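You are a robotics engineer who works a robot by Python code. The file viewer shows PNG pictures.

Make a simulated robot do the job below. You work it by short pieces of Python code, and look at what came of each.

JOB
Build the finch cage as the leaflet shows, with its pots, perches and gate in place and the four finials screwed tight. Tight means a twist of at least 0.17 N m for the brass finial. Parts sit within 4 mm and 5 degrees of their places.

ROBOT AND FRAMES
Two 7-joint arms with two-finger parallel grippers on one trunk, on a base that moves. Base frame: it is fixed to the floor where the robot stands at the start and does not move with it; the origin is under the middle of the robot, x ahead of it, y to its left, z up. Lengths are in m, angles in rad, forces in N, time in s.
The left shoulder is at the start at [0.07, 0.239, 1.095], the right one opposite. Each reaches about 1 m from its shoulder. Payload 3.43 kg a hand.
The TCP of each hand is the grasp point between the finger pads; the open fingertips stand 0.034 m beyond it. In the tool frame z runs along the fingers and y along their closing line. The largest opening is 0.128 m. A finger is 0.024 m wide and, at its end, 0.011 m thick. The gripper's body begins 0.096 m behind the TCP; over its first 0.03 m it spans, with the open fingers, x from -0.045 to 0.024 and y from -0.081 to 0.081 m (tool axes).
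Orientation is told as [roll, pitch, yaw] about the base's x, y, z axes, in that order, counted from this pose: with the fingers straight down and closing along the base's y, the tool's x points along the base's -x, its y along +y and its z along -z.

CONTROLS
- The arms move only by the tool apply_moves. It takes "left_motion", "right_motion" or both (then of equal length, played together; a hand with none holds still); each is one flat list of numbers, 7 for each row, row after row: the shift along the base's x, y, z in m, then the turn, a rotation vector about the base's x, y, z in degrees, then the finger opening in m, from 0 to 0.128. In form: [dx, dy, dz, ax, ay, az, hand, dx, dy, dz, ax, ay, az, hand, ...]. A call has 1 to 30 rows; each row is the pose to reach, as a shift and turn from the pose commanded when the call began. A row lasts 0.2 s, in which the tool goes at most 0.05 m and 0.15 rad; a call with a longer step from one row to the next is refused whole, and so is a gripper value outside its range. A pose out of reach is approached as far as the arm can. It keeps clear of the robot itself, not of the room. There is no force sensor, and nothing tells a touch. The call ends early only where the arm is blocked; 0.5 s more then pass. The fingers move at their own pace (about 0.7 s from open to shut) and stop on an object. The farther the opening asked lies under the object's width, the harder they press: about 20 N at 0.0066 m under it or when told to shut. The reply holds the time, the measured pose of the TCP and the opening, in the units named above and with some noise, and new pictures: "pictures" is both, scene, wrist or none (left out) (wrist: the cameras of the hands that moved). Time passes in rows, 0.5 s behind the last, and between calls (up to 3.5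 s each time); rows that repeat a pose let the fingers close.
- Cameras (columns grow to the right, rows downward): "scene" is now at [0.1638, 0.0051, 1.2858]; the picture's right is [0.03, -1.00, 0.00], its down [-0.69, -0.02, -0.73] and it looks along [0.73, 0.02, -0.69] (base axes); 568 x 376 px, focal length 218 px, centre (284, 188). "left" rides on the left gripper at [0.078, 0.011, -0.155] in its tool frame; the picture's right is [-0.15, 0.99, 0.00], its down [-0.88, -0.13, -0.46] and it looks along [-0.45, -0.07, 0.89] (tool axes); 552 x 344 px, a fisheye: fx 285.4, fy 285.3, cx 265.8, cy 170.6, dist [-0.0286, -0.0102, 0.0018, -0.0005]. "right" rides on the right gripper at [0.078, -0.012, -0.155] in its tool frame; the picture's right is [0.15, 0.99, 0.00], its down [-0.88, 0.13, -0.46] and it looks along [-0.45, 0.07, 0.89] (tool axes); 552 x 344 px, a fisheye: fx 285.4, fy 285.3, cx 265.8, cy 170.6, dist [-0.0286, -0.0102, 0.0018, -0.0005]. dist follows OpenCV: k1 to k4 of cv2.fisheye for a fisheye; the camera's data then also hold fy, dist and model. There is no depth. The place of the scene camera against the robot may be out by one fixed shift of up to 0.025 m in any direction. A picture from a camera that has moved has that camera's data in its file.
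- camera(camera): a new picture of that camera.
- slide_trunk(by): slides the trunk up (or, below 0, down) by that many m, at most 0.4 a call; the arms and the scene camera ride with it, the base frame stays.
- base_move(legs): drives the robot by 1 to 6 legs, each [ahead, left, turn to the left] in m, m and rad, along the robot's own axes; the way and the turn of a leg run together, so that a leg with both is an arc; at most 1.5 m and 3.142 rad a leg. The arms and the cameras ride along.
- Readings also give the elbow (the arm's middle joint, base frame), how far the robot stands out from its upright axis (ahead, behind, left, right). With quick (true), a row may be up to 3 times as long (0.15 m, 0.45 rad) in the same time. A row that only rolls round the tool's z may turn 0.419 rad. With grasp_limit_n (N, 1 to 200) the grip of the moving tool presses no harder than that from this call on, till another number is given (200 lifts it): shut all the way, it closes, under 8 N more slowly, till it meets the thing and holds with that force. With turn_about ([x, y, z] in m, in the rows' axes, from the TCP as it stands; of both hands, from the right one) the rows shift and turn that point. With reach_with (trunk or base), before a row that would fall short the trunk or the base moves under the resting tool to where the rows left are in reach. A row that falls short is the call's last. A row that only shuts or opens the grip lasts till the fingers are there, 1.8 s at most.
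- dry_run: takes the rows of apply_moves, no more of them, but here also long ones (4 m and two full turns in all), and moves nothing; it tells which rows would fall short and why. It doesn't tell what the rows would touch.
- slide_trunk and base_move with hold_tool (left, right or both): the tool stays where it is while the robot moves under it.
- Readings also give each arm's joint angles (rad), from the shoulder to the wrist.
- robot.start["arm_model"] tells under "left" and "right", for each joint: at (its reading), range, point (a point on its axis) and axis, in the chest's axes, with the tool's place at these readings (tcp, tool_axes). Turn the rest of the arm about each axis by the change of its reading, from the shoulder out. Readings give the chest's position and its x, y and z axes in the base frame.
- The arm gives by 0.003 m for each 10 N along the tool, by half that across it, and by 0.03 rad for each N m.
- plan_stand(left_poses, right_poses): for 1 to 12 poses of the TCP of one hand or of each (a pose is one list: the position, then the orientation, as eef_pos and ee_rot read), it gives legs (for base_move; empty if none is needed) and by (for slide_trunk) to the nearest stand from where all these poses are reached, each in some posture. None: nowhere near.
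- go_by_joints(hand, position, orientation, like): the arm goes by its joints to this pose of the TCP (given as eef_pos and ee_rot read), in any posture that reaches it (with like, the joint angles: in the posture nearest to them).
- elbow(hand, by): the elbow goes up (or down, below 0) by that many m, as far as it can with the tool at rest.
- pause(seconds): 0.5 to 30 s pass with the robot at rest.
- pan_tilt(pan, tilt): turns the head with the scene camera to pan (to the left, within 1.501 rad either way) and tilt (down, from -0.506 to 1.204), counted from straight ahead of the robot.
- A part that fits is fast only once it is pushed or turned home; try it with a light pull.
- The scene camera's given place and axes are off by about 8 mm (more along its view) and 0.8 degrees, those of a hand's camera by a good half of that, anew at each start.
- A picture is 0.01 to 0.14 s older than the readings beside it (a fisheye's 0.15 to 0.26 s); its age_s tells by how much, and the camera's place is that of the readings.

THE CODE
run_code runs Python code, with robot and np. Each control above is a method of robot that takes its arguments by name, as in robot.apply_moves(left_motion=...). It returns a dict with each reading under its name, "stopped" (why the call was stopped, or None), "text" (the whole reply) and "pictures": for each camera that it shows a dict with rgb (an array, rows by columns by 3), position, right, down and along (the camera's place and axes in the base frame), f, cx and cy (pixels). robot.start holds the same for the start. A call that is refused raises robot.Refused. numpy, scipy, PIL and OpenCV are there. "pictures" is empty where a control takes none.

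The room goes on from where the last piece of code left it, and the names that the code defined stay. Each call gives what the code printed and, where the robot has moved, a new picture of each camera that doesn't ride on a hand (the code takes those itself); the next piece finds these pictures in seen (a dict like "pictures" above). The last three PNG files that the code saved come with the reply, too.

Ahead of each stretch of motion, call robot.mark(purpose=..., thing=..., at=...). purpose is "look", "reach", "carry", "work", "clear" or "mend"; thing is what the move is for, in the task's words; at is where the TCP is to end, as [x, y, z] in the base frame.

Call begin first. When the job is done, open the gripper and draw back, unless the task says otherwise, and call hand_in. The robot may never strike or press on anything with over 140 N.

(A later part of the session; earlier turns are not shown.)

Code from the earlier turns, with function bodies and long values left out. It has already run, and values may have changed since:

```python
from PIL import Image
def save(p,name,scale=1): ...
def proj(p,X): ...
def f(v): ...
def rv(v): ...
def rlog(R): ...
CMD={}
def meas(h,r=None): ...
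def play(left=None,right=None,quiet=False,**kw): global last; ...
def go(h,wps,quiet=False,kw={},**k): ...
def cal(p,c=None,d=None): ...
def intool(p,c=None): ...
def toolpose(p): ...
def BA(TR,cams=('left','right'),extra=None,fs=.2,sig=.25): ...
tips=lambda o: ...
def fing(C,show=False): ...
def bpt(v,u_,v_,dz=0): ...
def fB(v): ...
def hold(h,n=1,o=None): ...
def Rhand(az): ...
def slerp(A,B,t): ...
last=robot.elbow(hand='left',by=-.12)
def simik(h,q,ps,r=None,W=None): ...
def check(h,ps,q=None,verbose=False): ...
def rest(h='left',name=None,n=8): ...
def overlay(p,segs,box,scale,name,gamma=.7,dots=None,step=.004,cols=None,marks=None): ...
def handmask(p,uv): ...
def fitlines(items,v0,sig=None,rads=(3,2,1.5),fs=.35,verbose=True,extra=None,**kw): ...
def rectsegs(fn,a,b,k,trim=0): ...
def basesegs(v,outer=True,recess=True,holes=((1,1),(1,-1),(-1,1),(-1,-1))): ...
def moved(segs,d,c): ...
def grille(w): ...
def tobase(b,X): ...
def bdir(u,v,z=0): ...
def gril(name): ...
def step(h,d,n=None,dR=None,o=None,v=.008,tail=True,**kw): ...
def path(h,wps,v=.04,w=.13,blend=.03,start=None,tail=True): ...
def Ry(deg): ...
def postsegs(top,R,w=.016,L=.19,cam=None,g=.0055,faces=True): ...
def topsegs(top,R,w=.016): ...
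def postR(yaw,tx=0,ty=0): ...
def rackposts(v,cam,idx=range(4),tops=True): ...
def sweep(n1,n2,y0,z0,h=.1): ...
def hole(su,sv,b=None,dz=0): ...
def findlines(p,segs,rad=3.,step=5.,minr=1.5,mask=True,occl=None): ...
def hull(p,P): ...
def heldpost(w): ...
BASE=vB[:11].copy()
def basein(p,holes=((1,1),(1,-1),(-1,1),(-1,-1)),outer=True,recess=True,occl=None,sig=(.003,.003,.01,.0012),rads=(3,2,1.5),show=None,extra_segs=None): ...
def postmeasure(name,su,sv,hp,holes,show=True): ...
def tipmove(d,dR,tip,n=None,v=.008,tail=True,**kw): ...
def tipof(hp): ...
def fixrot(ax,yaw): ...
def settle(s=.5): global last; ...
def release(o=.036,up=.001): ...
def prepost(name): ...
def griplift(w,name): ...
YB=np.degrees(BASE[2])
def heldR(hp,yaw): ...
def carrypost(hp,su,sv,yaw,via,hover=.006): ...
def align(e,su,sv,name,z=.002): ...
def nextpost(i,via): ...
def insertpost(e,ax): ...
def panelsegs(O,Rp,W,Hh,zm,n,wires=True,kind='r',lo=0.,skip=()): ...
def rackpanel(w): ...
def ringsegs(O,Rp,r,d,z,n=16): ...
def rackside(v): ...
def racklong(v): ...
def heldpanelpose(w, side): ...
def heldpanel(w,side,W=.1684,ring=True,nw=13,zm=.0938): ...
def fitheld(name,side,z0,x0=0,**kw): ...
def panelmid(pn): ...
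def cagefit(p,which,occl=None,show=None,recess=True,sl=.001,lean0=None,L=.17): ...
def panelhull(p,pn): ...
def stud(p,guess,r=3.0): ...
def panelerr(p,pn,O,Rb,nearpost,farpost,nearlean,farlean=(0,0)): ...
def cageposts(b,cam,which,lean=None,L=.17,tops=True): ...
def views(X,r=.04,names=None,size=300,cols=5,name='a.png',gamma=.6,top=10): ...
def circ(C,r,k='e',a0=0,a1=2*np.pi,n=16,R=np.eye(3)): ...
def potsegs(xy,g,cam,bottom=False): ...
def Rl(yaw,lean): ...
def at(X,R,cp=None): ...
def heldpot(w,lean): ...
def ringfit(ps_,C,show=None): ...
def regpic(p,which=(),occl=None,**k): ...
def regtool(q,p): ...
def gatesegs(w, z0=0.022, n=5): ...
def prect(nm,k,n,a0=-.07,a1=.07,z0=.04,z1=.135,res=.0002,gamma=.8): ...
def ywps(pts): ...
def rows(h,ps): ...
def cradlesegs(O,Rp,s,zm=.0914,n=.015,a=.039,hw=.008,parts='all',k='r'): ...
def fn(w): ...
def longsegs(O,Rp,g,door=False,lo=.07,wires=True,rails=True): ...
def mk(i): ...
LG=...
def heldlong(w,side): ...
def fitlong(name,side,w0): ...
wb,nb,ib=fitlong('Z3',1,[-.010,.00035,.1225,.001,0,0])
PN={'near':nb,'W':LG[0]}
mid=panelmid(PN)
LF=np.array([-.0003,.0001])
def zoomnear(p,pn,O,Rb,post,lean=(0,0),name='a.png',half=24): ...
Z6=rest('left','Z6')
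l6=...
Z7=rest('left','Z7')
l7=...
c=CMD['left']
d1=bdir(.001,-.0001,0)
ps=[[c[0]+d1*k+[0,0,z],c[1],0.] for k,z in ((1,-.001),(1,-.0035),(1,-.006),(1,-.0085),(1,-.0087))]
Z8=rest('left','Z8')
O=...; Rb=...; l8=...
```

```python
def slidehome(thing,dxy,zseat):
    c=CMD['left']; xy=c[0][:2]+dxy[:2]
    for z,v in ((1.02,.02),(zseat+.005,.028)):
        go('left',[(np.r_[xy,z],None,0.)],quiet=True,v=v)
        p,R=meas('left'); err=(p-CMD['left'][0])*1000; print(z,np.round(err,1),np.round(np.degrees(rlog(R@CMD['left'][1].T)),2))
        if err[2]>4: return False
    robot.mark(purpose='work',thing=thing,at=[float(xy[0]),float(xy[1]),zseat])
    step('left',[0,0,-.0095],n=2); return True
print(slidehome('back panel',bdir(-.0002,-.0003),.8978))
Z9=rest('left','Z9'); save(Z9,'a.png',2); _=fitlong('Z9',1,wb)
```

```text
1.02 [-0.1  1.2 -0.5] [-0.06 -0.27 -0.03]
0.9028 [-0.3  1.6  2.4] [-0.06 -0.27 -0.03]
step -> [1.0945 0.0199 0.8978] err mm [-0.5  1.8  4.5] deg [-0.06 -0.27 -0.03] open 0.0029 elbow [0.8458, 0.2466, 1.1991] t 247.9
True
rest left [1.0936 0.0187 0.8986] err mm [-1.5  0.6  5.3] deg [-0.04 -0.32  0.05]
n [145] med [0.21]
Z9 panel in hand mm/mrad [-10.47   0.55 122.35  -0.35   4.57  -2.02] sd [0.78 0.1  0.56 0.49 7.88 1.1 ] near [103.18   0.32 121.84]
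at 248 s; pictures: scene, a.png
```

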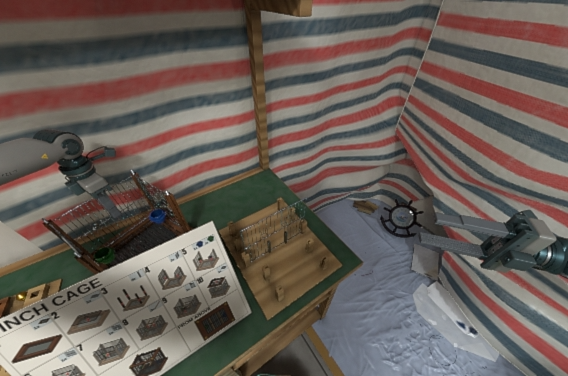

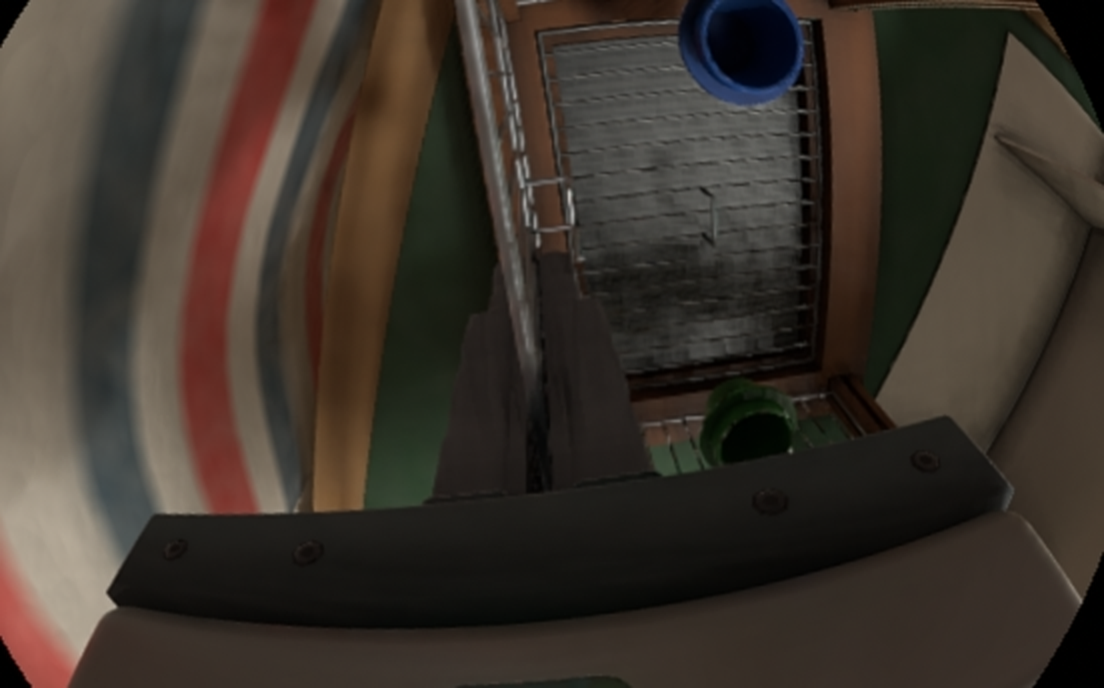

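```python
robot.mark(purpose='clear',thing='back panel',at=[1.095,.018,1.06])
c=CMD['left']; p=c[0]+[0,0,.004]
rel=[[p,c[1],0.0],[p,c[1],.022]]
ps=rel+path('left',[[[p[0],p[1],1.06],None,.024]],start=[p,c[1],.022],v=.035)
check('left',ps)
play(left=ps,quiet=True)
settle()
Z10=rest('left','Z10'); save(Z10,'b.png',2)
q=cal(Z10)
ims=[]
for po in ((1,1),(-1,1)):
    u,v=proj(q,bpt(BASE,po[0]*.09,po[1]*.12,.19)).astype(int); v0=max(v-25,0)
    ims.append(overlay(q,[],(u-25,v0,u+25,v0+50),12,None,gamma=.6))
Image.fromarray(np.hstack(ims)).save('a.png')
_=cagefit(Z10,[(1,-1),(-1,-1),(-1,1),(1,1)])
```

```text
check left: rows 10 shelf gap elbow 0.094 fore 0.075 leaflet gap 0.132 elbow z 1.199..1.254 miss 0.0000 joint margin [1.33 1.41 1.   1.14 1.26 0.3  2.67] end q [ 1.63  1.15 -1.5   1.36 -1.57  1.71 -0.32] elbow [0.846 0.243 1.254]
settled [1.0958 0.0174 1.0607] err mm [ 0.8 -0.7  0.7] deg [ 0.07 -0.15 -0.03] t 251.2
rest left [1.0952 0.0172 1.0598] err mm [ 0.1 -0.9 -0.2] deg [ 0.15 -0.1   0.05]
n [300] med [0.22]
base d [ 0.2   0.09 -0.    0.95] tilt [-0.9  0. ] leans mm {(1, -1): array([-0.68,  1.18]), (-1, -1): array([-0.03,  1.23]), (-1, 1): array([ 0.32, -0.57]), (1, 1): array([-0.74, -0.88])} sd [0.34 0.37 0.43 0.36 0.45 0.5  0.3  0.4 ]
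at 251 s; pictures: scene, b.png, a.png
```

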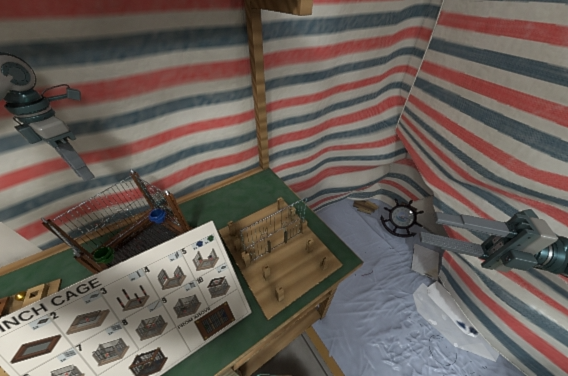

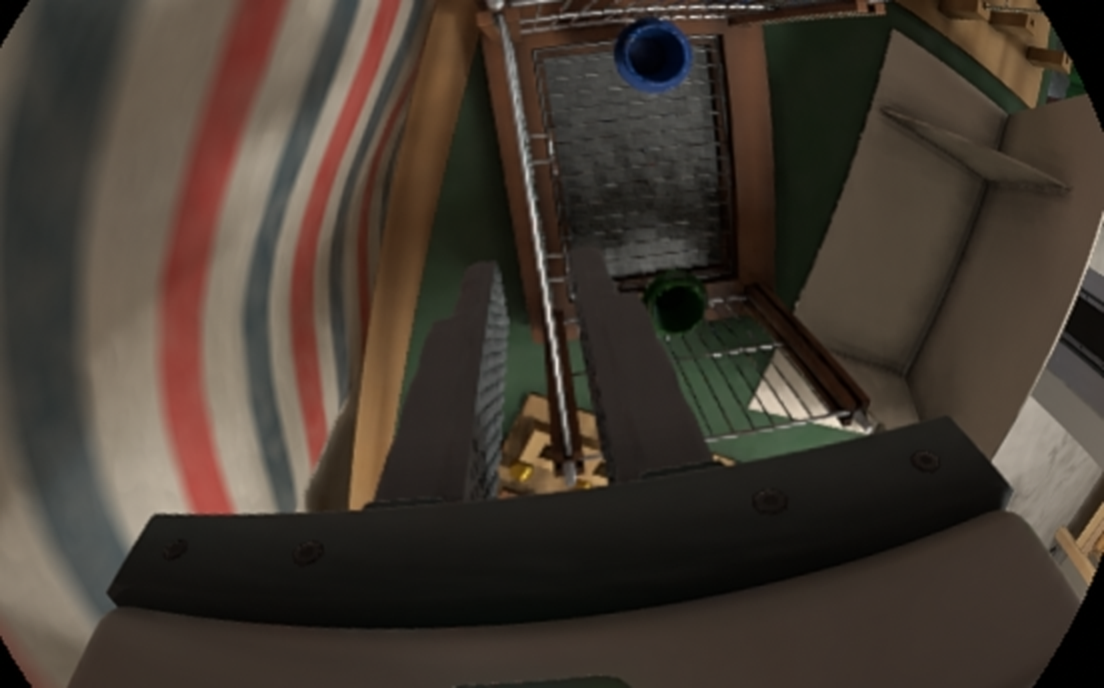

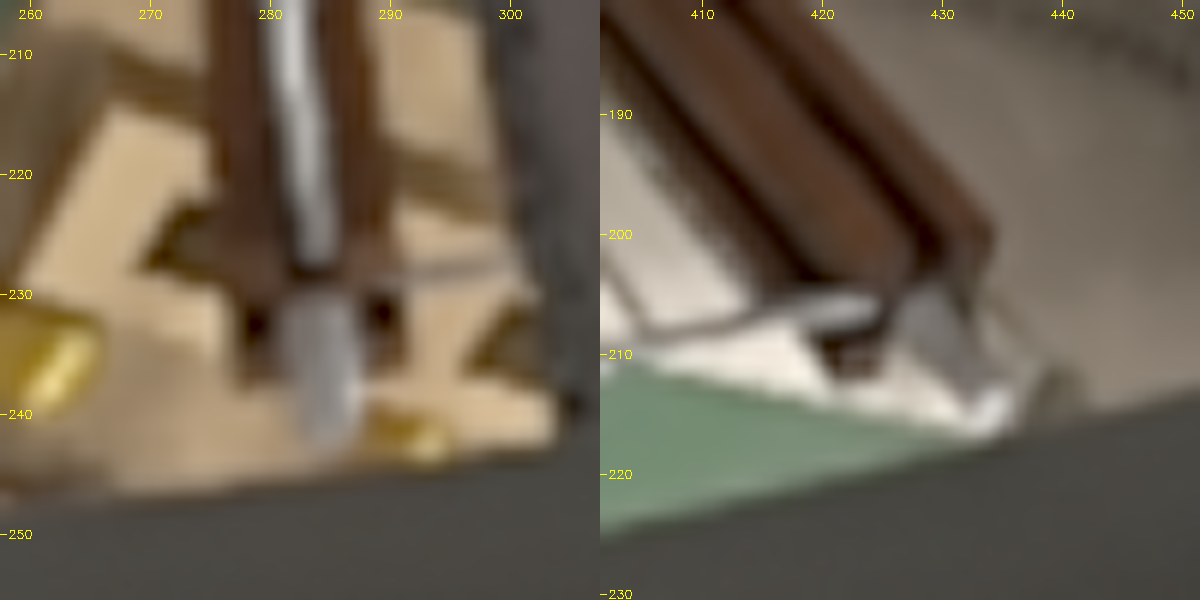

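```python
robot.mark(purpose='reach',thing='front panel',at=[0.7537,-0.4067,0.87])
ps=path('left',[((.93,-.24,1.05),Ry(102),.024),((.77,-.395,1.02),Ry(91),.024),((.7535,-.4067,.985),Ry(90),.024)],v=.042,blend=.035)
check('left',ps); play(left=ps,quiet=True); settle()
F1=rest('left','F1'); q=cal(F1)
def fn(w):
    O,Rp=rackpanel(w); S=longsegs(O,Rp,LG,wires=False); return S[:3]+S[5:]
w,sd,d=fitlines([(q,fn)],LG[7:12],[.002,.002,.0005,.005,.005],mask=True,step=3.,rads=(2.5,2,1.3))
print(np.round(w,4),np.round(sd,4))
overlay(q,fn(w),(200,0,340,260),4,'a.png',dots=d[0])
```

```text
check left: rows 17 shelf gap elbow 0.090 fore 0.076 leaflet gap 0.153 elbow z 1.223..1.255 miss 0.0000 joint margin [1.32 0.75 1.01 0.74 1.26 0.3  2.56] end q [ 1.54  0.35 -1.56  1.74 -1.6   1.58  0.44] elbow [ 0.865 -0.09   1.223]
settled [ 0.7537 -0.4061  0.9841] err mm [ 0.2  0.6 -0.9] deg [-0.06 -0.06  0.13] t 256.0
rest left [ 0.7546 -0.4066  0.9845] err mm [ 1.1  0.1 -0.5] deg [-0.08 -0.01  0.03]
n [194] med [0.14]
[ 0.757  -0.3983  0.7494 -0.0019 -0.0255] [0.0001 0.0003 0.0005 0.0005 0.0005]
at 256 s; pictures: scene, a.png
```

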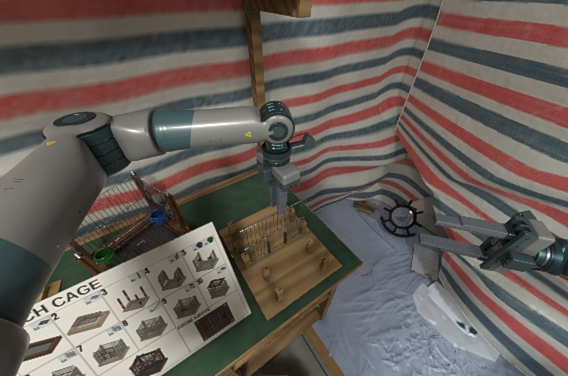

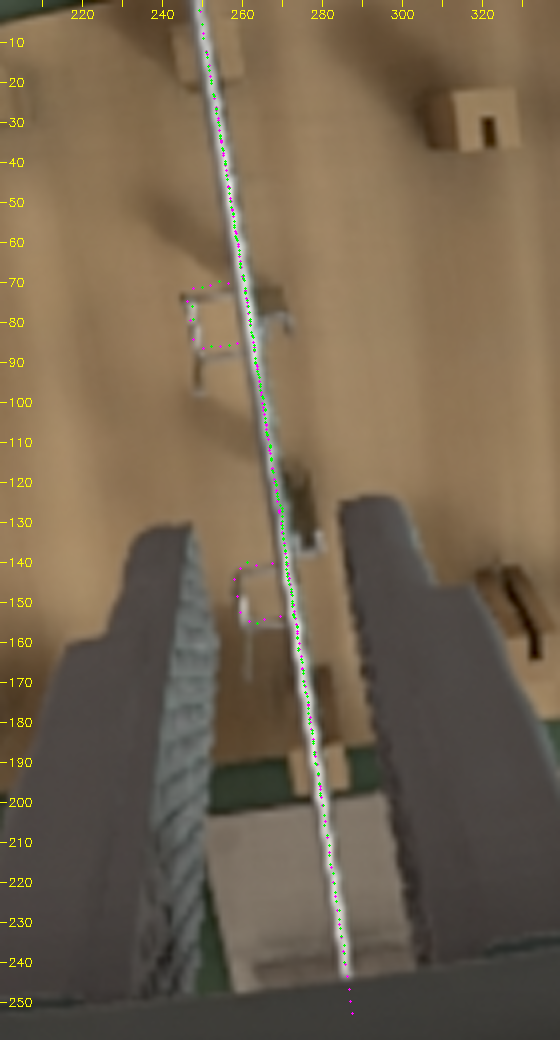

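```python
G=np.array([.7528,-.4072,.87]); Rg=Ry(90)
ps=path('left',[(G,Rg,.018)],v=.035)+[[G,Rg,0.]]*3
check('left',ps); play(left=ps,quiet=True)
F2=rest('left','F2'); print(last['left_opening'])
def heldlong(w,side,kc='r'):
    O,Rp=heldpanelpose(w,side); s=np.sign(Rp[0,0]); W,Hh,zm,sp,a,hw,n=LG[:7]; r=.0015
    f=lambda aa,z,nn=0:O+Rp@[s*aa,0,z]+[0,nn,0]
    S=[(f(.092,Hh,-r),f(.045,Hh,-r),'e'),(f(.092,Hh,r),f(.06,Hh,r),'e'),(f(.1,zm,.0003),f(.05,zm,.0003),'rb'),(f(.105,0,.0003),f(.045,0,.0003),'rb')]
    for k in (5,6,7): S.append((f((k+.5)*sp,Hh-(.03 if k==6 else .04)),f((k+.5)*sp,zm+.025),'r'))
    g=lambda aa,nn:O+Rp@[s*aa,nn,zm]
    for h in (-hw,hw): S.append((g(a+h,.010 if side<0 else .005),g(a+h,n-.002),kc))
    S.append((g(a-hw+.003,n),g(a+hw-.003,n),kc))
    return S
wa,na,ia=fitlong('F2',-1,[-.0105,.00035,.121,.001,0,0]); Image.fromarray(ia).save('a.png')
PN={'near':np.array([.1032,.0003,.1215]),'W':LG[0]}
c=CMD['left']; Rp_=Ry(YB+90); M=bpt(BASE,-.09,0); T=M-Rp_@panelmid(PN); T[2]=1.111
H=T+bdir(.022,0)
ps=path('left',[(c[0]+[0,0,.09],c[1]),(c[0]+[0,0,.215],c[1]),((.885,-.365,1.108),Ry(95)),((.955,-.2,1.111),Ry(108)),(H,Rp_)],v=.04,w=.135,blend=.025)
o=check('left',ps)
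for p_,R_,_ in ps:
    a=p_+R_@PN['near']; b=p_+R_@(PN['near']-[PN['W'],0,0]); print(np.round(a,3),np.round(b,3))
```

```text
check left: rows 9 shelf gap elbow 0.136 fore 0.139 leaflet gap 0.077 elbow z 1.155..1.210 miss 0.0000 joint margin [1.47 0.74 0.93 0.77 1.08 0.44 2.56] end q [ 1.37  0.34 -1.64  1.69 -1.78  1.46  0.42] elbow [ 0.856 -0.09   1.155]
rest left [ 0.7536 -0.4036  0.8704] err mm [0.8 3.6 0.4] deg [-0.21 -0.5   0.15]
0.0028
n [89] med [0.17]
F2 panel in hand mm/mrad [ -8.63   0.6  121.14  -3.32  -0.22   0.7 ] sd [0.92 0.11 0.62 0.48 8.8  1.3 ] near [105.02   0.68 121.16]
check left: rows 20 shelf gap elbow 0.060 fore 0.024 leaflet gap 0.092 elbow z 1.166..1.285 miss 0.0000 joint margin [1.28 0.75 0.95 0.63 1.11 0.2  2.56] end q [ 1.69  1.2  -1.42  1.88 -1.45  1.81  0.16] elbow [0.835 0.263 1.268]
[ 0.752 -0.51   0.77 ] [ 0.752 -0.283  0.77 ]
[ 0.752 -0.51   0.81 ] [ 0.752 -0.283  0.81 ]
[ 0.752 -0.51   0.85 ] [ 0.752 -0.283  0.85 ]
[ 0.752 -0.51   0.89 ] [ 0.752 -0.283  0.89 ]
[ 0.752 -0.51   0.93 ] [ 0.752 -0.283  0.93 ]
[ 0.763 -0.507  0.961] [ 0.762 -0.28   0.961]
[ 0.799 -0.496  0.971] [ 0.793 -0.269  0.971]
[ 0.839 -0.484  0.978] [ 0.827 -0.257  0.978]
[ 0.878 -0.471  0.984] [ 0.86  -0.245  0.984]
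[ 0.907 -0.444  0.987] [ 0.88  -0.218  0.987]
[ 0.928 -0.407  0.988] [ 0.889 -0.183  0.988]
[ 0.948 -0.369  0.988] [ 0.899 -0.147  0.988]
[ 0.969 -0.331  0.989] [ 0.908 -0.112  0.989]
[ 0.985 -0.292  0.989] [ 0.914 -0.076  0.989]
[ 0.988 -0.252  0.99 ] [ 0.912 -0.038  0.99 ]
[ 0.989 -0.211  0.99 ] [0.907 0.001 0.99 ]
[ 0.99 -0.17  0.99] [0.903 0.04  0.99 ]
[ 0.991 -0.147  0.99 ] [0.901 0.061 0.99 ]
[ 0.991 -0.139  0.99 ] [0.9   0.069 0.99 ]
[ 0.991 -0.138  0.99 ] [0.9  0.07 0.99]
at 258 s; pictures: scene, a.png
```

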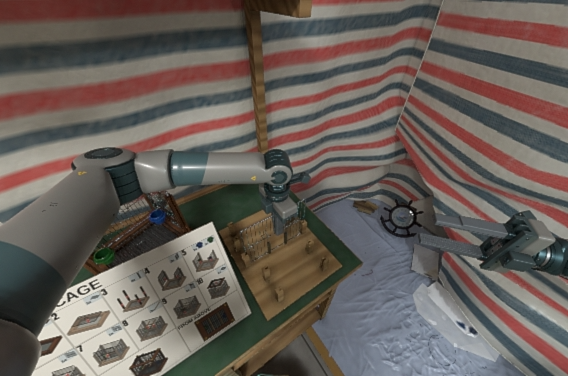

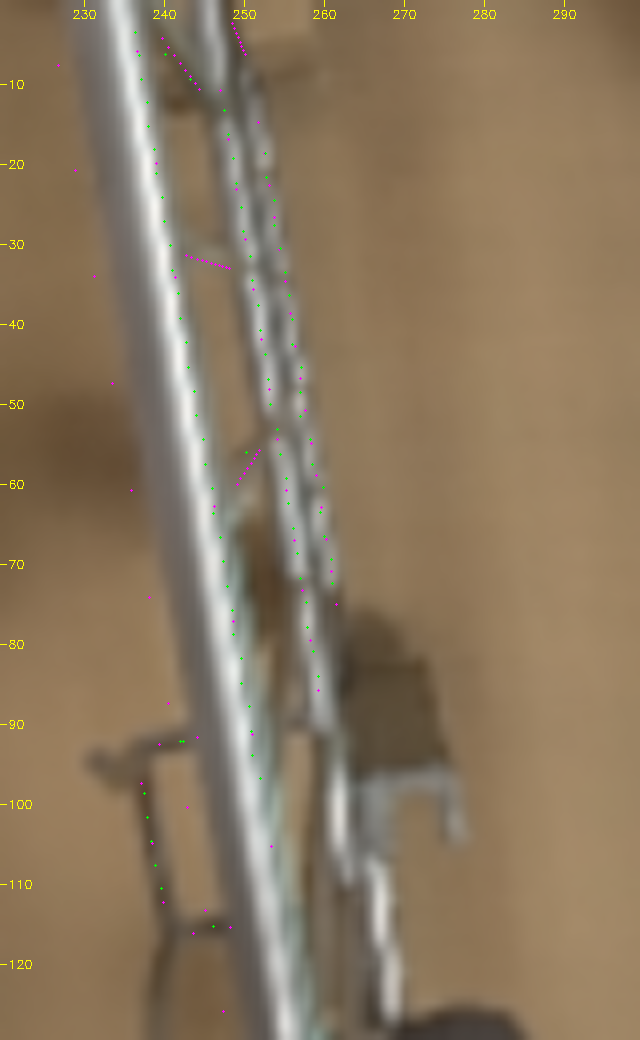

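```python
PN={'near':np.array([.105,.0003,.1212]),'W':LG[0]}
T=M-Rp_@panelmid(PN); T[2]=1.111; H=T+bdir(.022,0)
robot.mark(purpose='carry',thing='front panel',at=[float(T[0]),float(T[1]),.896])
ps=path('left',[(c[0]+[0,0,.09],c[1]),(c[0]+[0,0,.215],c[1]),((.885,-.365,1.108),Ry(95)),((.955,-.2,1.111),Ry(108)),(H,Rp_)],v=.04,w=.135,blend=.025)
play(left=ps,quiet=True); settle()
F3=rest('left','F3'); save(F3,'c.png',2)
wb,nb,ib=fitlong('F3',-1,[-.0086,.00035,.1212,.0005,0,0]); Image.fromarray(ib).save('a.png')
PN={'near':nb,'W':LG[0]}
O,Rb,ln=cagefit(F3,[(-1,-1),(1,-1),(1,1)],occl=[panelhull(F3,PN)],show=((100,0,330,215),5,'b.png'),lean0=[[-.0002,.0013],[-.0007,.001],[-.0007,-.0005]])
en,ef,yaw,up=panelerr(F3,PN,O,Rb,(-1,-1),(-1,1),ln[0],(.0003,-.0002))
```

```text
settled [ 0.9491 -0.0401  1.1123] err mm [-0.3  2.1  1.3] deg [ 0.   -0.44  0.08] t 263.8
rest left [ 0.9509 -0.0415  1.1113] err mm [1.5 0.7 0.3] deg [-0.02 -0.58  0.07]
n [130] med [0.16]
F3 panel in hand mm/mrad [ -7.53   0.47 121.74  -0.12   2.08  -0.93] sd [0.77 0.11 0.52 0.47 6.25 1.1 ] near [106.13   0.37 121.51]
n [226] med [0.28]
base d [ 0.8  -0.28 -0.07  0.75] tilt [-0.2 -1.1] leans mm {(-1, -1): array([-0.09,  1.78]), (1, -1): array([-0.73,  0.87]), (1, 1): array([-2.49,  0.94])} sd [0.37 0.53 0.45 0.36 0.48 0.59]
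near corner err mm [24.19 -2.7  26.1 ] far [23.27 -0.73 25.26] yaw deg 0.23 lean deg [-0.47  0.21]
at 264 s; pictures: scene, c.png, a.png, b.png
```

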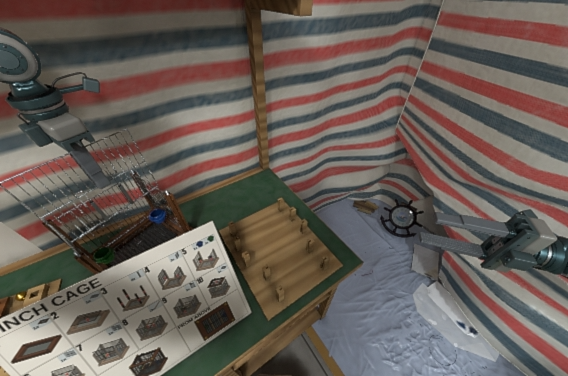

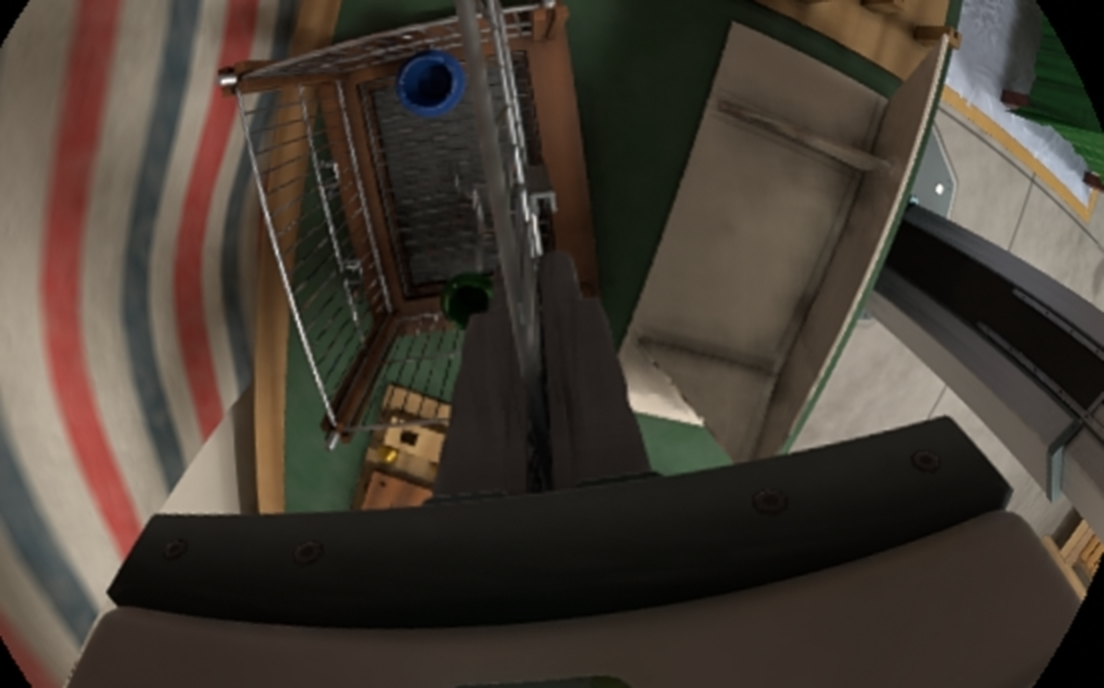

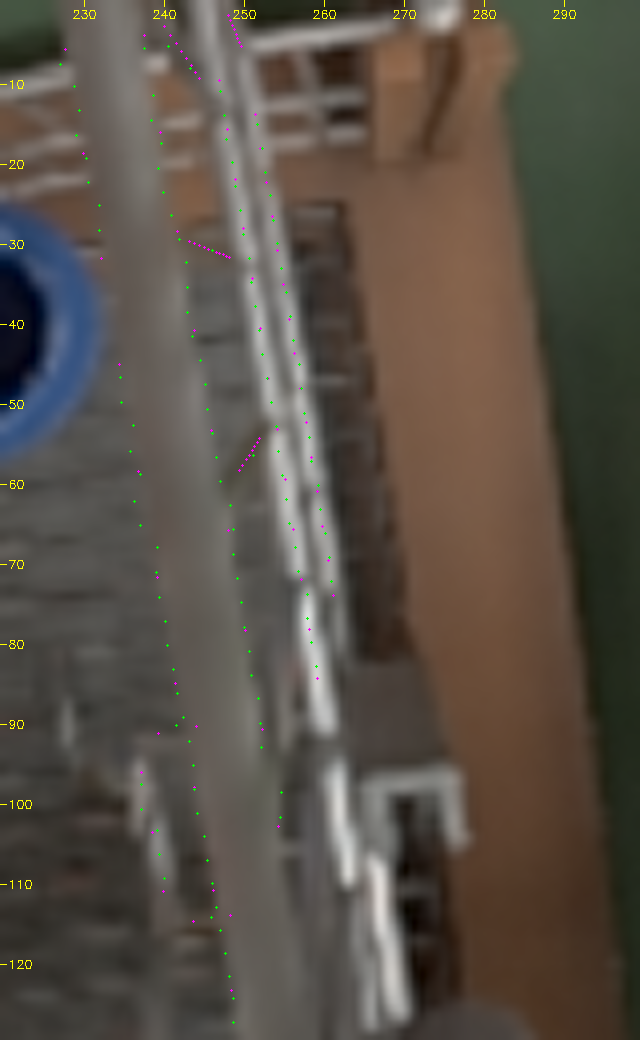

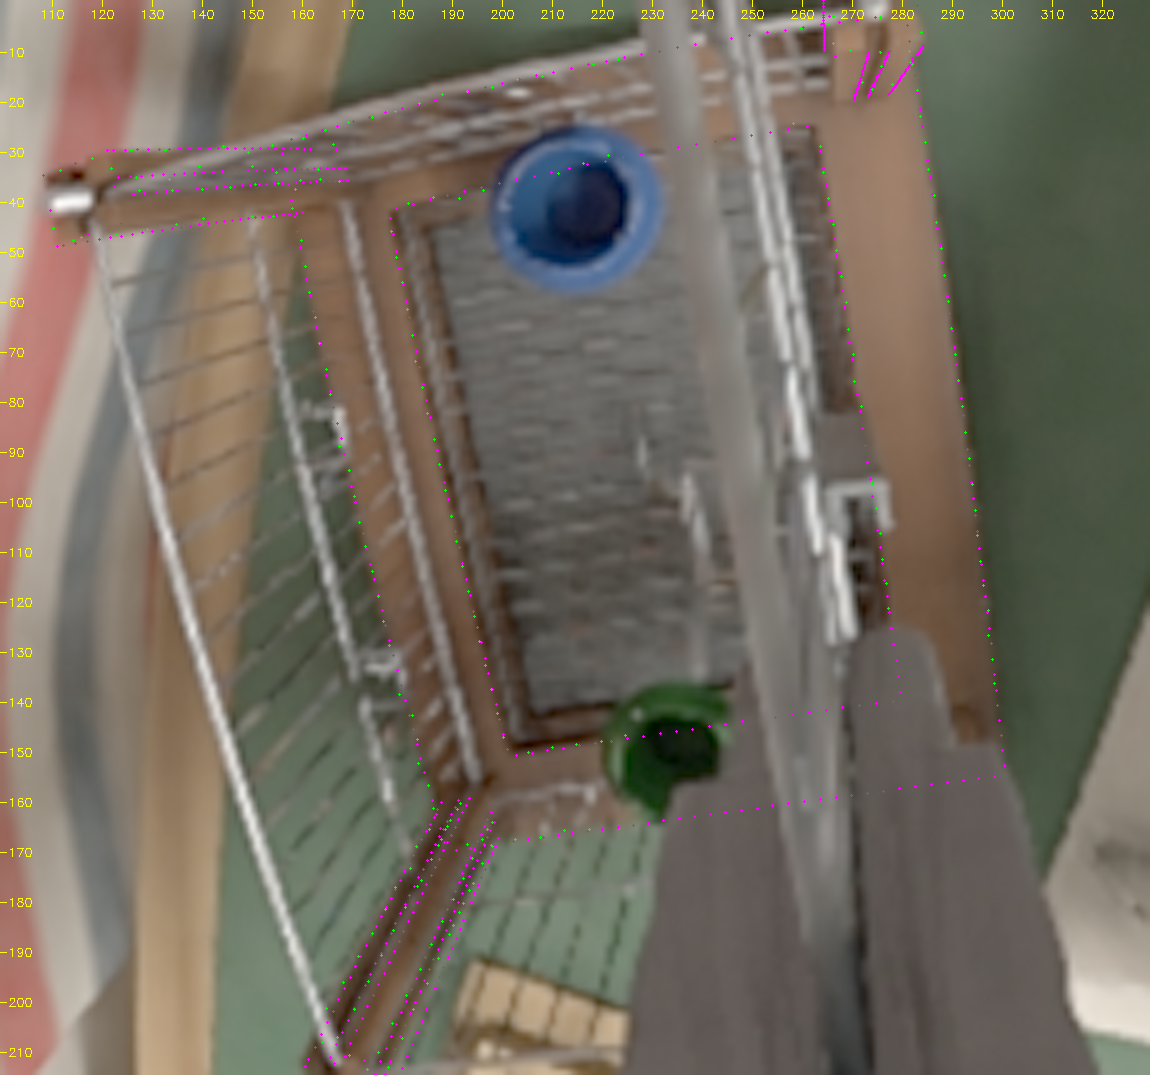

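```python
PN={'near':np.array([.1057,.00037,.1215]),'W':LG[0]}; mid=panelmid(PN)
LN=np.array([-.0001,.0015]); LF=np.array([.0003,-.0002])
en,ef,yaw,up=panelerr(F3,PN,O,Rb,(-1,-1),(-1,1),LN,LF)
dR=bdir(up[1],-up[0],-yaw)*[.8,.8,.6]
e=(en+ef)/2
c=CMD['left']; Tm=c[0]+c[1]@mid; R1=rv(dR)@c[1]
d1=bdir(-e[0],-e[1],0)
ps=path('left',[(Tm+d1+[0,0,-.004]-R1@mid,R1),(Tm+d1+[0,0,-e[2]+.0045]-R1@mid,R1)],v=.014,blend=.004)
play(left=ps,quiet=True); settle()
F4=rest('left','F4')
def frontlook(p):
    global O,Rb,en,ef,yaw,up
    O,Rb,l=cagefit(p,[(-1,-1),(1,-1)],occl=[panelhull(p,PN)],lean0=[LN,[-.0007,.001]],sl=.0005)
    en,ef,yaw,up=panelerr(p,PN,O,Rb,(-1,-1),(-1,1),l[0],LF)
    zoomnear(p,PN,O,Rb,(-1,-1),l[0],'a.png')
frontlook(F4)
```

```text
near corner err mm [24.2  -2.   26.11] far [23.27 -0.3  25.26] yaw deg 0.24 lean deg [-0.47  0.21]
settled [ 0.9277 -0.05    1.0911] err mm [-0.3  0.7  1.3] deg [-0.17 -0.18  0.22] t 265.8
rest left [ 0.9274 -0.0491  1.0916] err mm [-0.7  1.6  1.8] deg [-0.09 -0.2   0.18]
n [159] med [0.22]
base d [-0.89  0.26 -0.07  2.68] tilt [ 0.2 -1. ] leans mm {(-1, -1): array([-0.3 ,  1.29]), (1, -1): array([-1.06,  1.84])} sd [0.36 0.47 0.35 0.3 ]
near corner err mm [-0.54 -0.06  4.01] far [-1.5   1.42  4.08] yaw deg 0.24 lean deg [ 0.29 -0.02]
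at 266 s; pictures: scene, a.png
```

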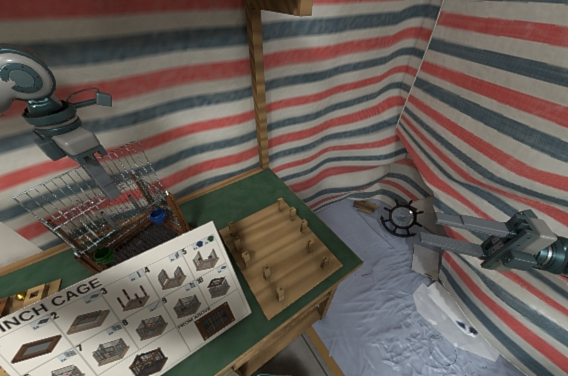

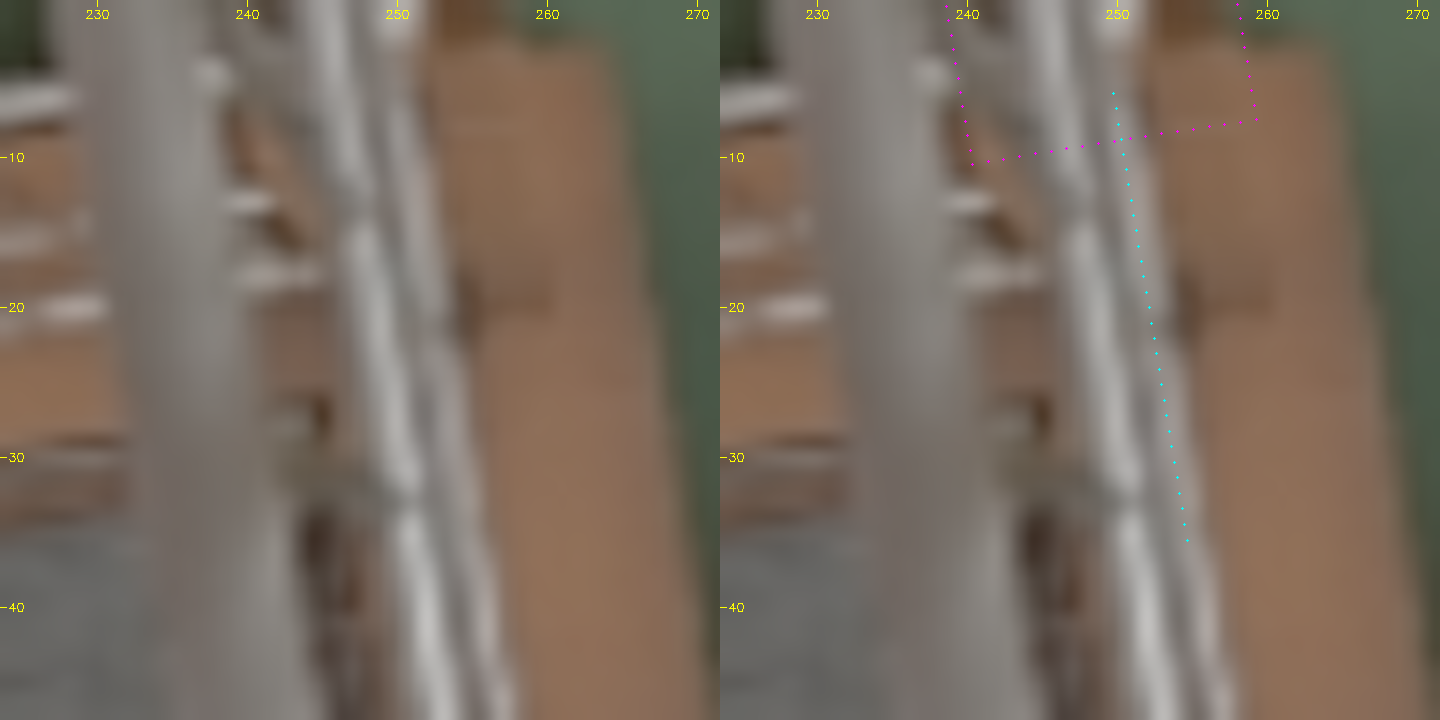

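```python
tipmove(bdir(.001,-.0005,-.0008),[0,0,-np.radians(.15)],mid,n=1); settle()
F5=rest('left','F5'); frontlook(F5)
```

```text
move -> [ 0.928  -0.0511  1.0891] err mm [-1.1 -0.3  0.1] deg [-0.12 -0.15 -0.15] open 0.0028 t 266.5
settled [ 0.9279 -0.0511  1.0893] err mm [-1.2 -0.3  0.3] deg [-0.12 -0.15 -0.15] t 267.0
rest left [ 0.9288 -0.0513  1.0895] err mm [-0.4 -0.4  0.5] deg [-0.11 -0.17 -0.19]
n [151] med [0.17]
base d [ 0.37 -2.03 -0.04  1.38] tilt [-0.1 -0.7] leans mm {(-1, -1): array([-0.14,  1.24]), (1, -1): array([-1.09,  1.6 ])} sd [0.34 0.43 0.35 0.3 ]
near corner err mm [-1.45  0.11  3.2 ] far [-0.13  1.54  3.26] yaw deg -0.33 lean deg [ 0.3  -0.02]
at 267 s; pictures: scene, a.png
```

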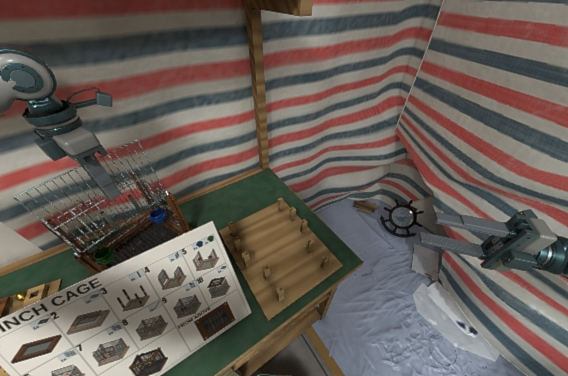

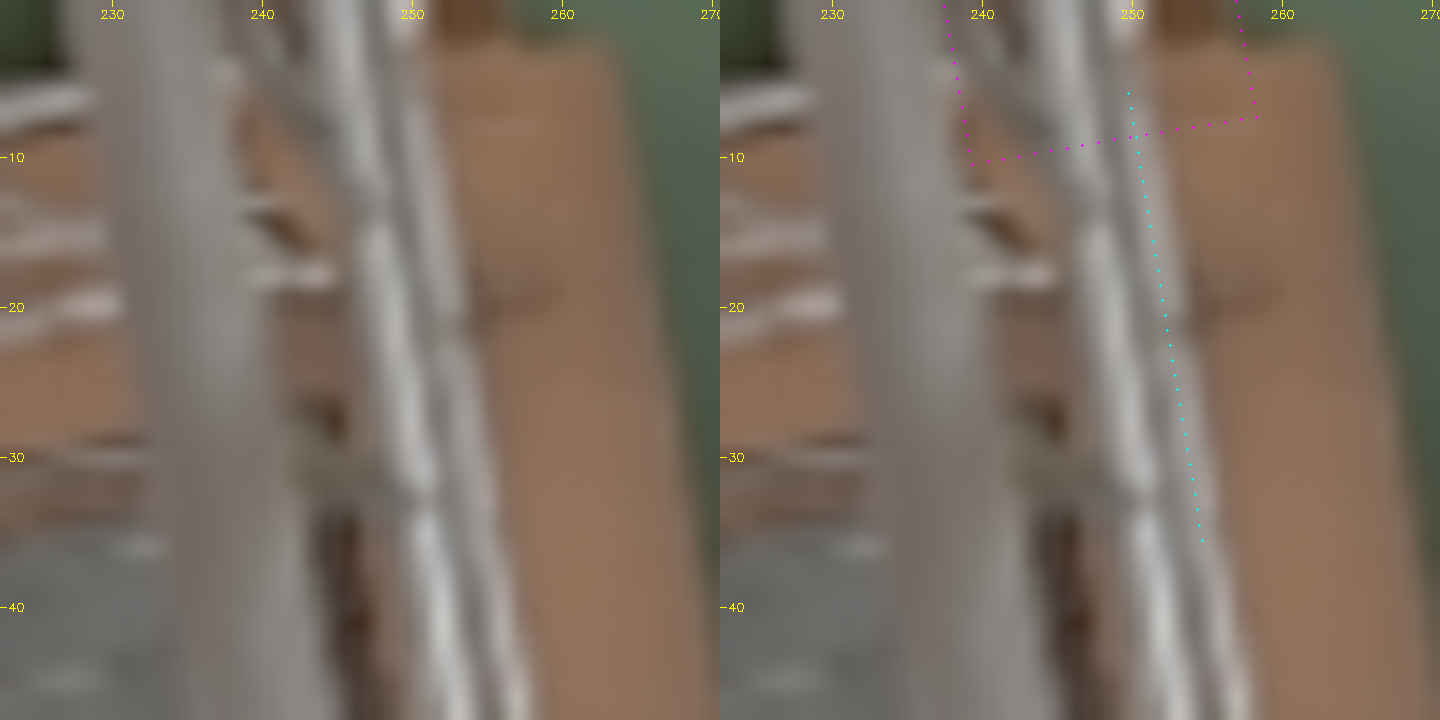

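```python
c=CMD['left']; Tm=c[0]+c[1]@mid
def pose(du,dv,dz,dyaw):
    R1=rv([0,0,np.radians(dyaw)])@c[1]; return [Tm+bdir(du,dv,dz)-R1@mid,R1,0.]
play(left=[pose(.0008,-.0004,0,.33),pose(.0008,-.0004,-.0008,.24),pose(.0008,-.0004,-.0009,.23)],quiet=True); settle()
F6=rest('left','F6'); frontlook(F6)
```

```text
settled [ 0.9299 -0.0515  1.0893] err mm [-0.1 -0.7  1.2] deg [-0.12 -0.15  0.14] t 268.5
rest left [ 0.9291 -0.0498  1.0902] err mm [-1.   1.1  2.2] deg [-0.06 -0.13  0.19]
n [157] med [0.2]
base d [-0.26 -0.15  0.02  2.26] tilt [-0.5 -0.9] leans mm {(-1, -1): array([-0.23,  1.69]), (1, -1): array([-0.88,  1.67])} sd [0.35 0.38 0.34 0.29]
near corner err mm [ 0.25 -0.73  2.97] far [-0.67  1.16  3.38] yaw deg 0.23 lean deg [ 0.32 -0.1 ]
at 268 s; pictures: scene, a.png
```

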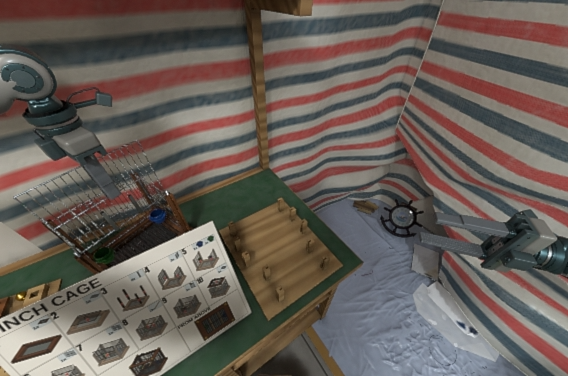

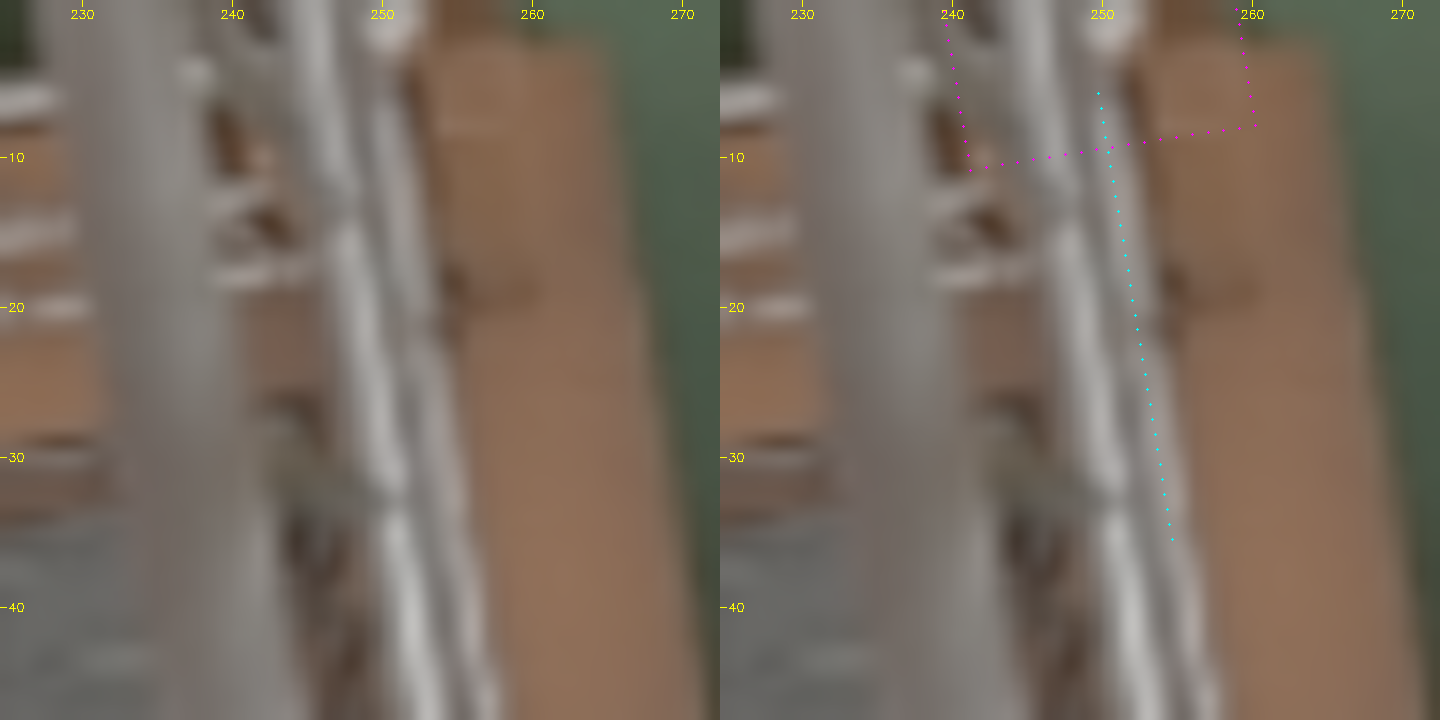

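```python
c=CMD['left']; d1=bdir(.0001,0,0)
ps=[[c[0]+d1+[0,0,z],c[1],0.] for z in (-.0025,-.005,-.008,-.0082)]
play(left=ps,quiet=True); settle()
F7=rest('left','F7'); frontlook(F7); _=fitlong('F7',-1,wb)
```

```text
settled [ 0.9313 -0.0503  1.0809] err mm [1.2 0.5 1. ] deg [-0.12 -0.15  0.14] t 270.2
rest left [ 0.9299 -0.0505  1.0794] err mm [-0.3  0.3 -0.5] deg [-0.13 -0.17  0.17]
n [161] med [0.2]
base d [-0.43 -0.74  0.04  1.04] tilt [-0.9 -0.8] leans mm {(-1, -1): array([-0.19,  1.58]), (1, -1): array([-0.87,  1.77])} sd [0.34 0.36 0.33 0.3 ]
near corner err mm [ 1.09 -1.22 -6.57] far [ 0.32  0.57 -6.38] yaw deg 0.19 lean deg [ 0.3  -0.05]
n [127] med [0.17]
F7 panel in hand mm/mrad [ -8.98   0.53 122.07  -0.59  -2.28  -1.16] sd [0.82 0.11 0.55 0.48 7.95 1.1 ] near [104.68   0.4  122.33]
at 270 s; pictures: scene, a.png
```

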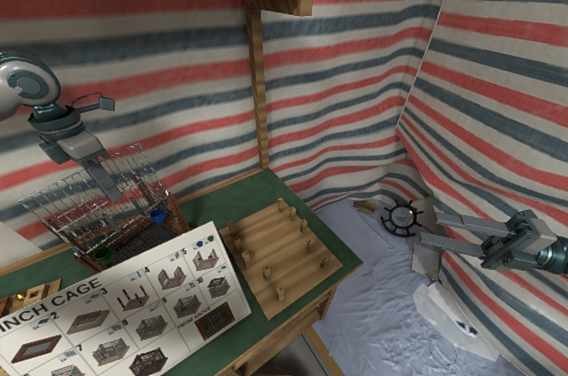

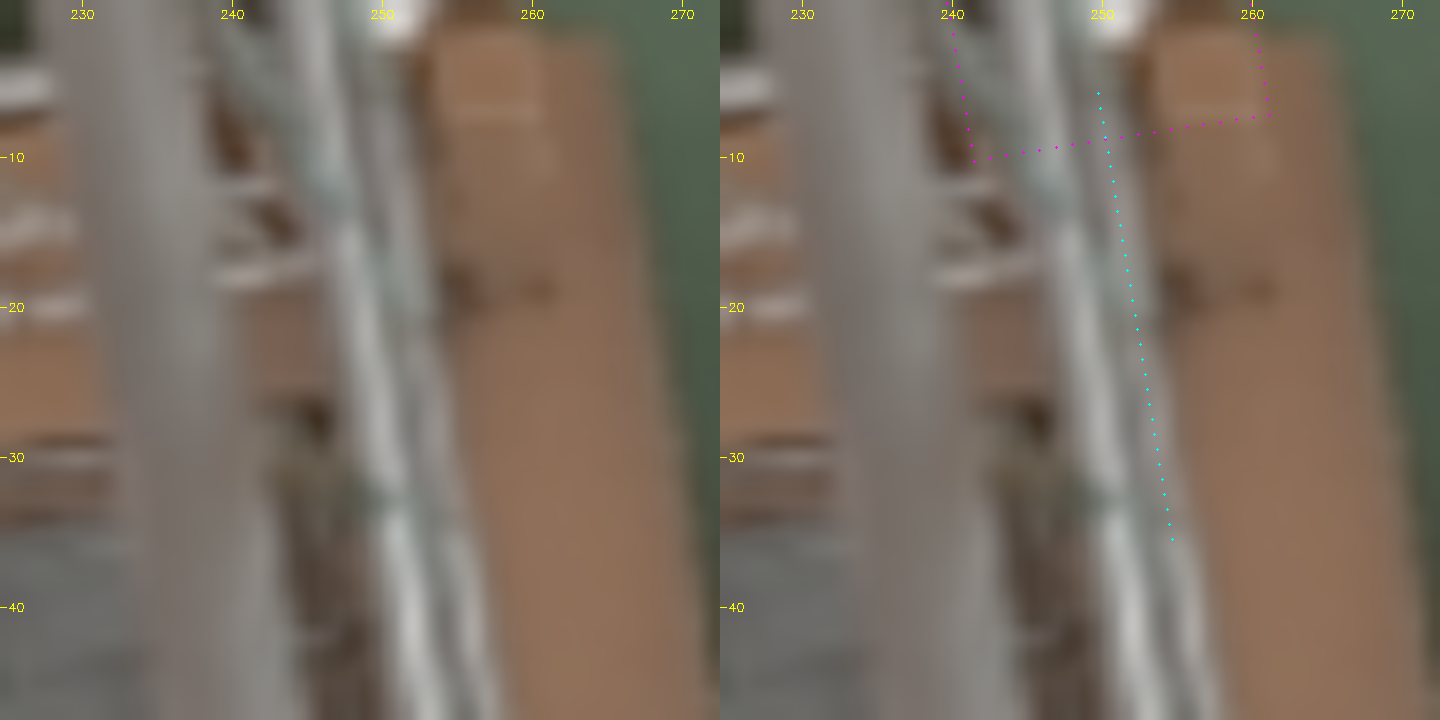

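```python
print(slidehome('front panel',bdir(-.0009,.0001),.8968))
F8=rest('left','F8'); save(F8,'a.png',2); w8,n8,i8=fitlong('F8',-1,wb)
```

```text
1.02 [1.  1.  0.3] [-0.12 -0.15  0.14]
0.9018 [0.6 1.2 2.1] [-0.12 -0.15  0.14]
step -> [ 0.9302 -0.0514  0.8972] err mm [ 0.9 -0.3  4.9] deg [-0.25 -0.27  0.25] open 0.0028 elbow [0.8329, 0.2672, 1.1945] t 274.3
True
rest left [ 0.9295 -0.0515  0.8952] err mm [ 0.2 -0.4  2.9] deg [-0.29 -0.36  0.23]
n [129] med [0.2]
F8 panel in hand mm/mrad [ -7.68   0.44 121.86   0.41  -4.19  -2.54] sd [0.81 0.11 0.55 0.48 6.66 1.1 ] near [105.98   0.15 122.34]
at 274 s; pictures: scene, a.png
```

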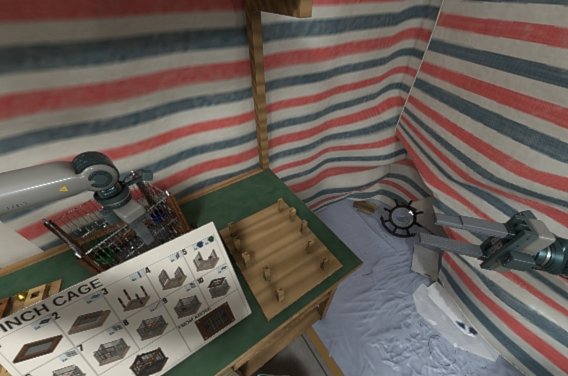

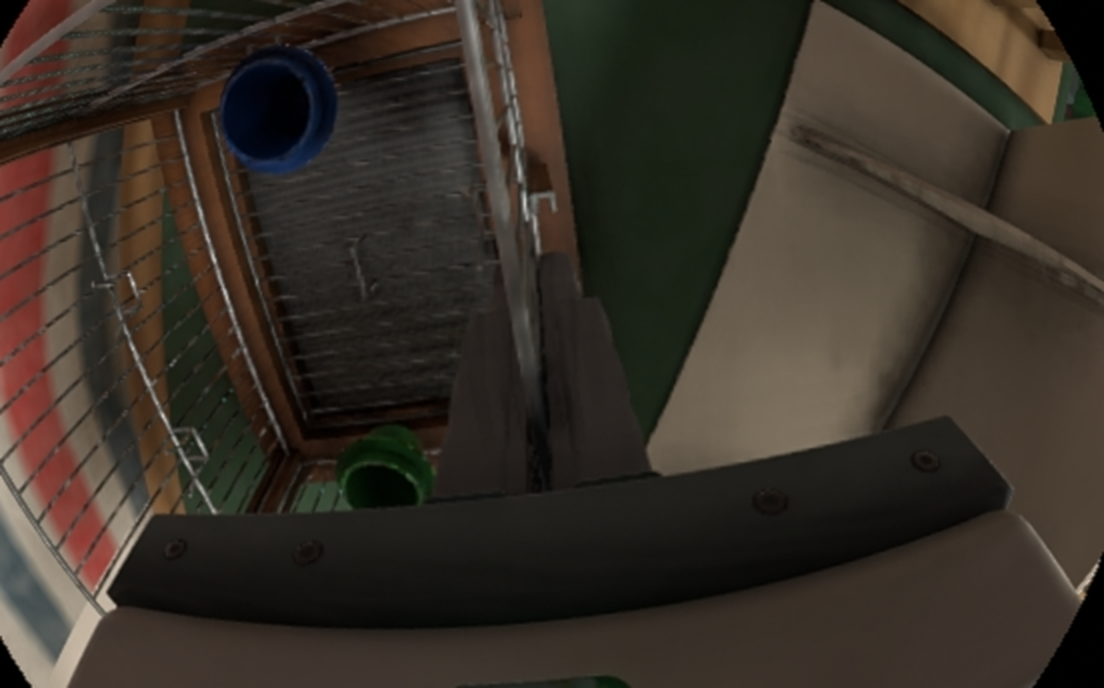

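```python
robot.mark(purpose='clear',thing='front panel',at=[.929,-.051,1.06])
c=CMD['left']; p=c[0]+[0,0,.004]
rel=[[p,c[1],0.0],[p,c[1],.022]]
ps=rel+path('left',[[[p[0],p[1],1.06],None,.024]],start=[p,c[1],.022],v=.035)
check('left',ps)
play(left=ps,quiet=True)
settle()
F9=rest('left','F9'); save(F9,'b.png',2)
q=cal(F9)
overlay(q,[],(235,60,315,250),6,'a.png',gamma=.6)
_=cagefit(F9,[(1,-1),(-1,-1),(-1,1),(1,1)])
```

```text
check left: rows 10 shelf gap elbow 0.101 fore 0.075 leaflet gap 0.134 elbow z 1.198..1.250 miss 0.0000 joint margin [1.37 1.35 0.99 0.53 1.14 0.29 2.77] end q [ 1.6   1.21 -1.44  1.97 -1.49  1.71  0.23] elbow [0.835 0.269 1.25 ]
settled [ 0.93   -0.0509  1.058 ] err mm [ 0.7  0.2 -2. ] deg [-0.36 -0.32  0.25] t 277.2
rest left [ 0.9296 -0.0511  1.0607] err mm [ 0.3 -0.1  0.7] deg [-0.27 -0.4   0.21]
n [321] med [0.27]
base d [ 0.07 -0.01 -0.13  1.5 ] tilt [-0.1 -1. ] leans mm {(1, -1): array([-0.57,  1.44]), (-1, -1): array([0.1 , 0.21]), (-1, 1): array([-0.69,  0.11]), (1, 1): array([0.53, 0.02])} sd [0.45 0.32 0.33 0.34 0.32 0.39 0.46 0.48]
at 277 s; pictures: scene, b.png, a.png
```

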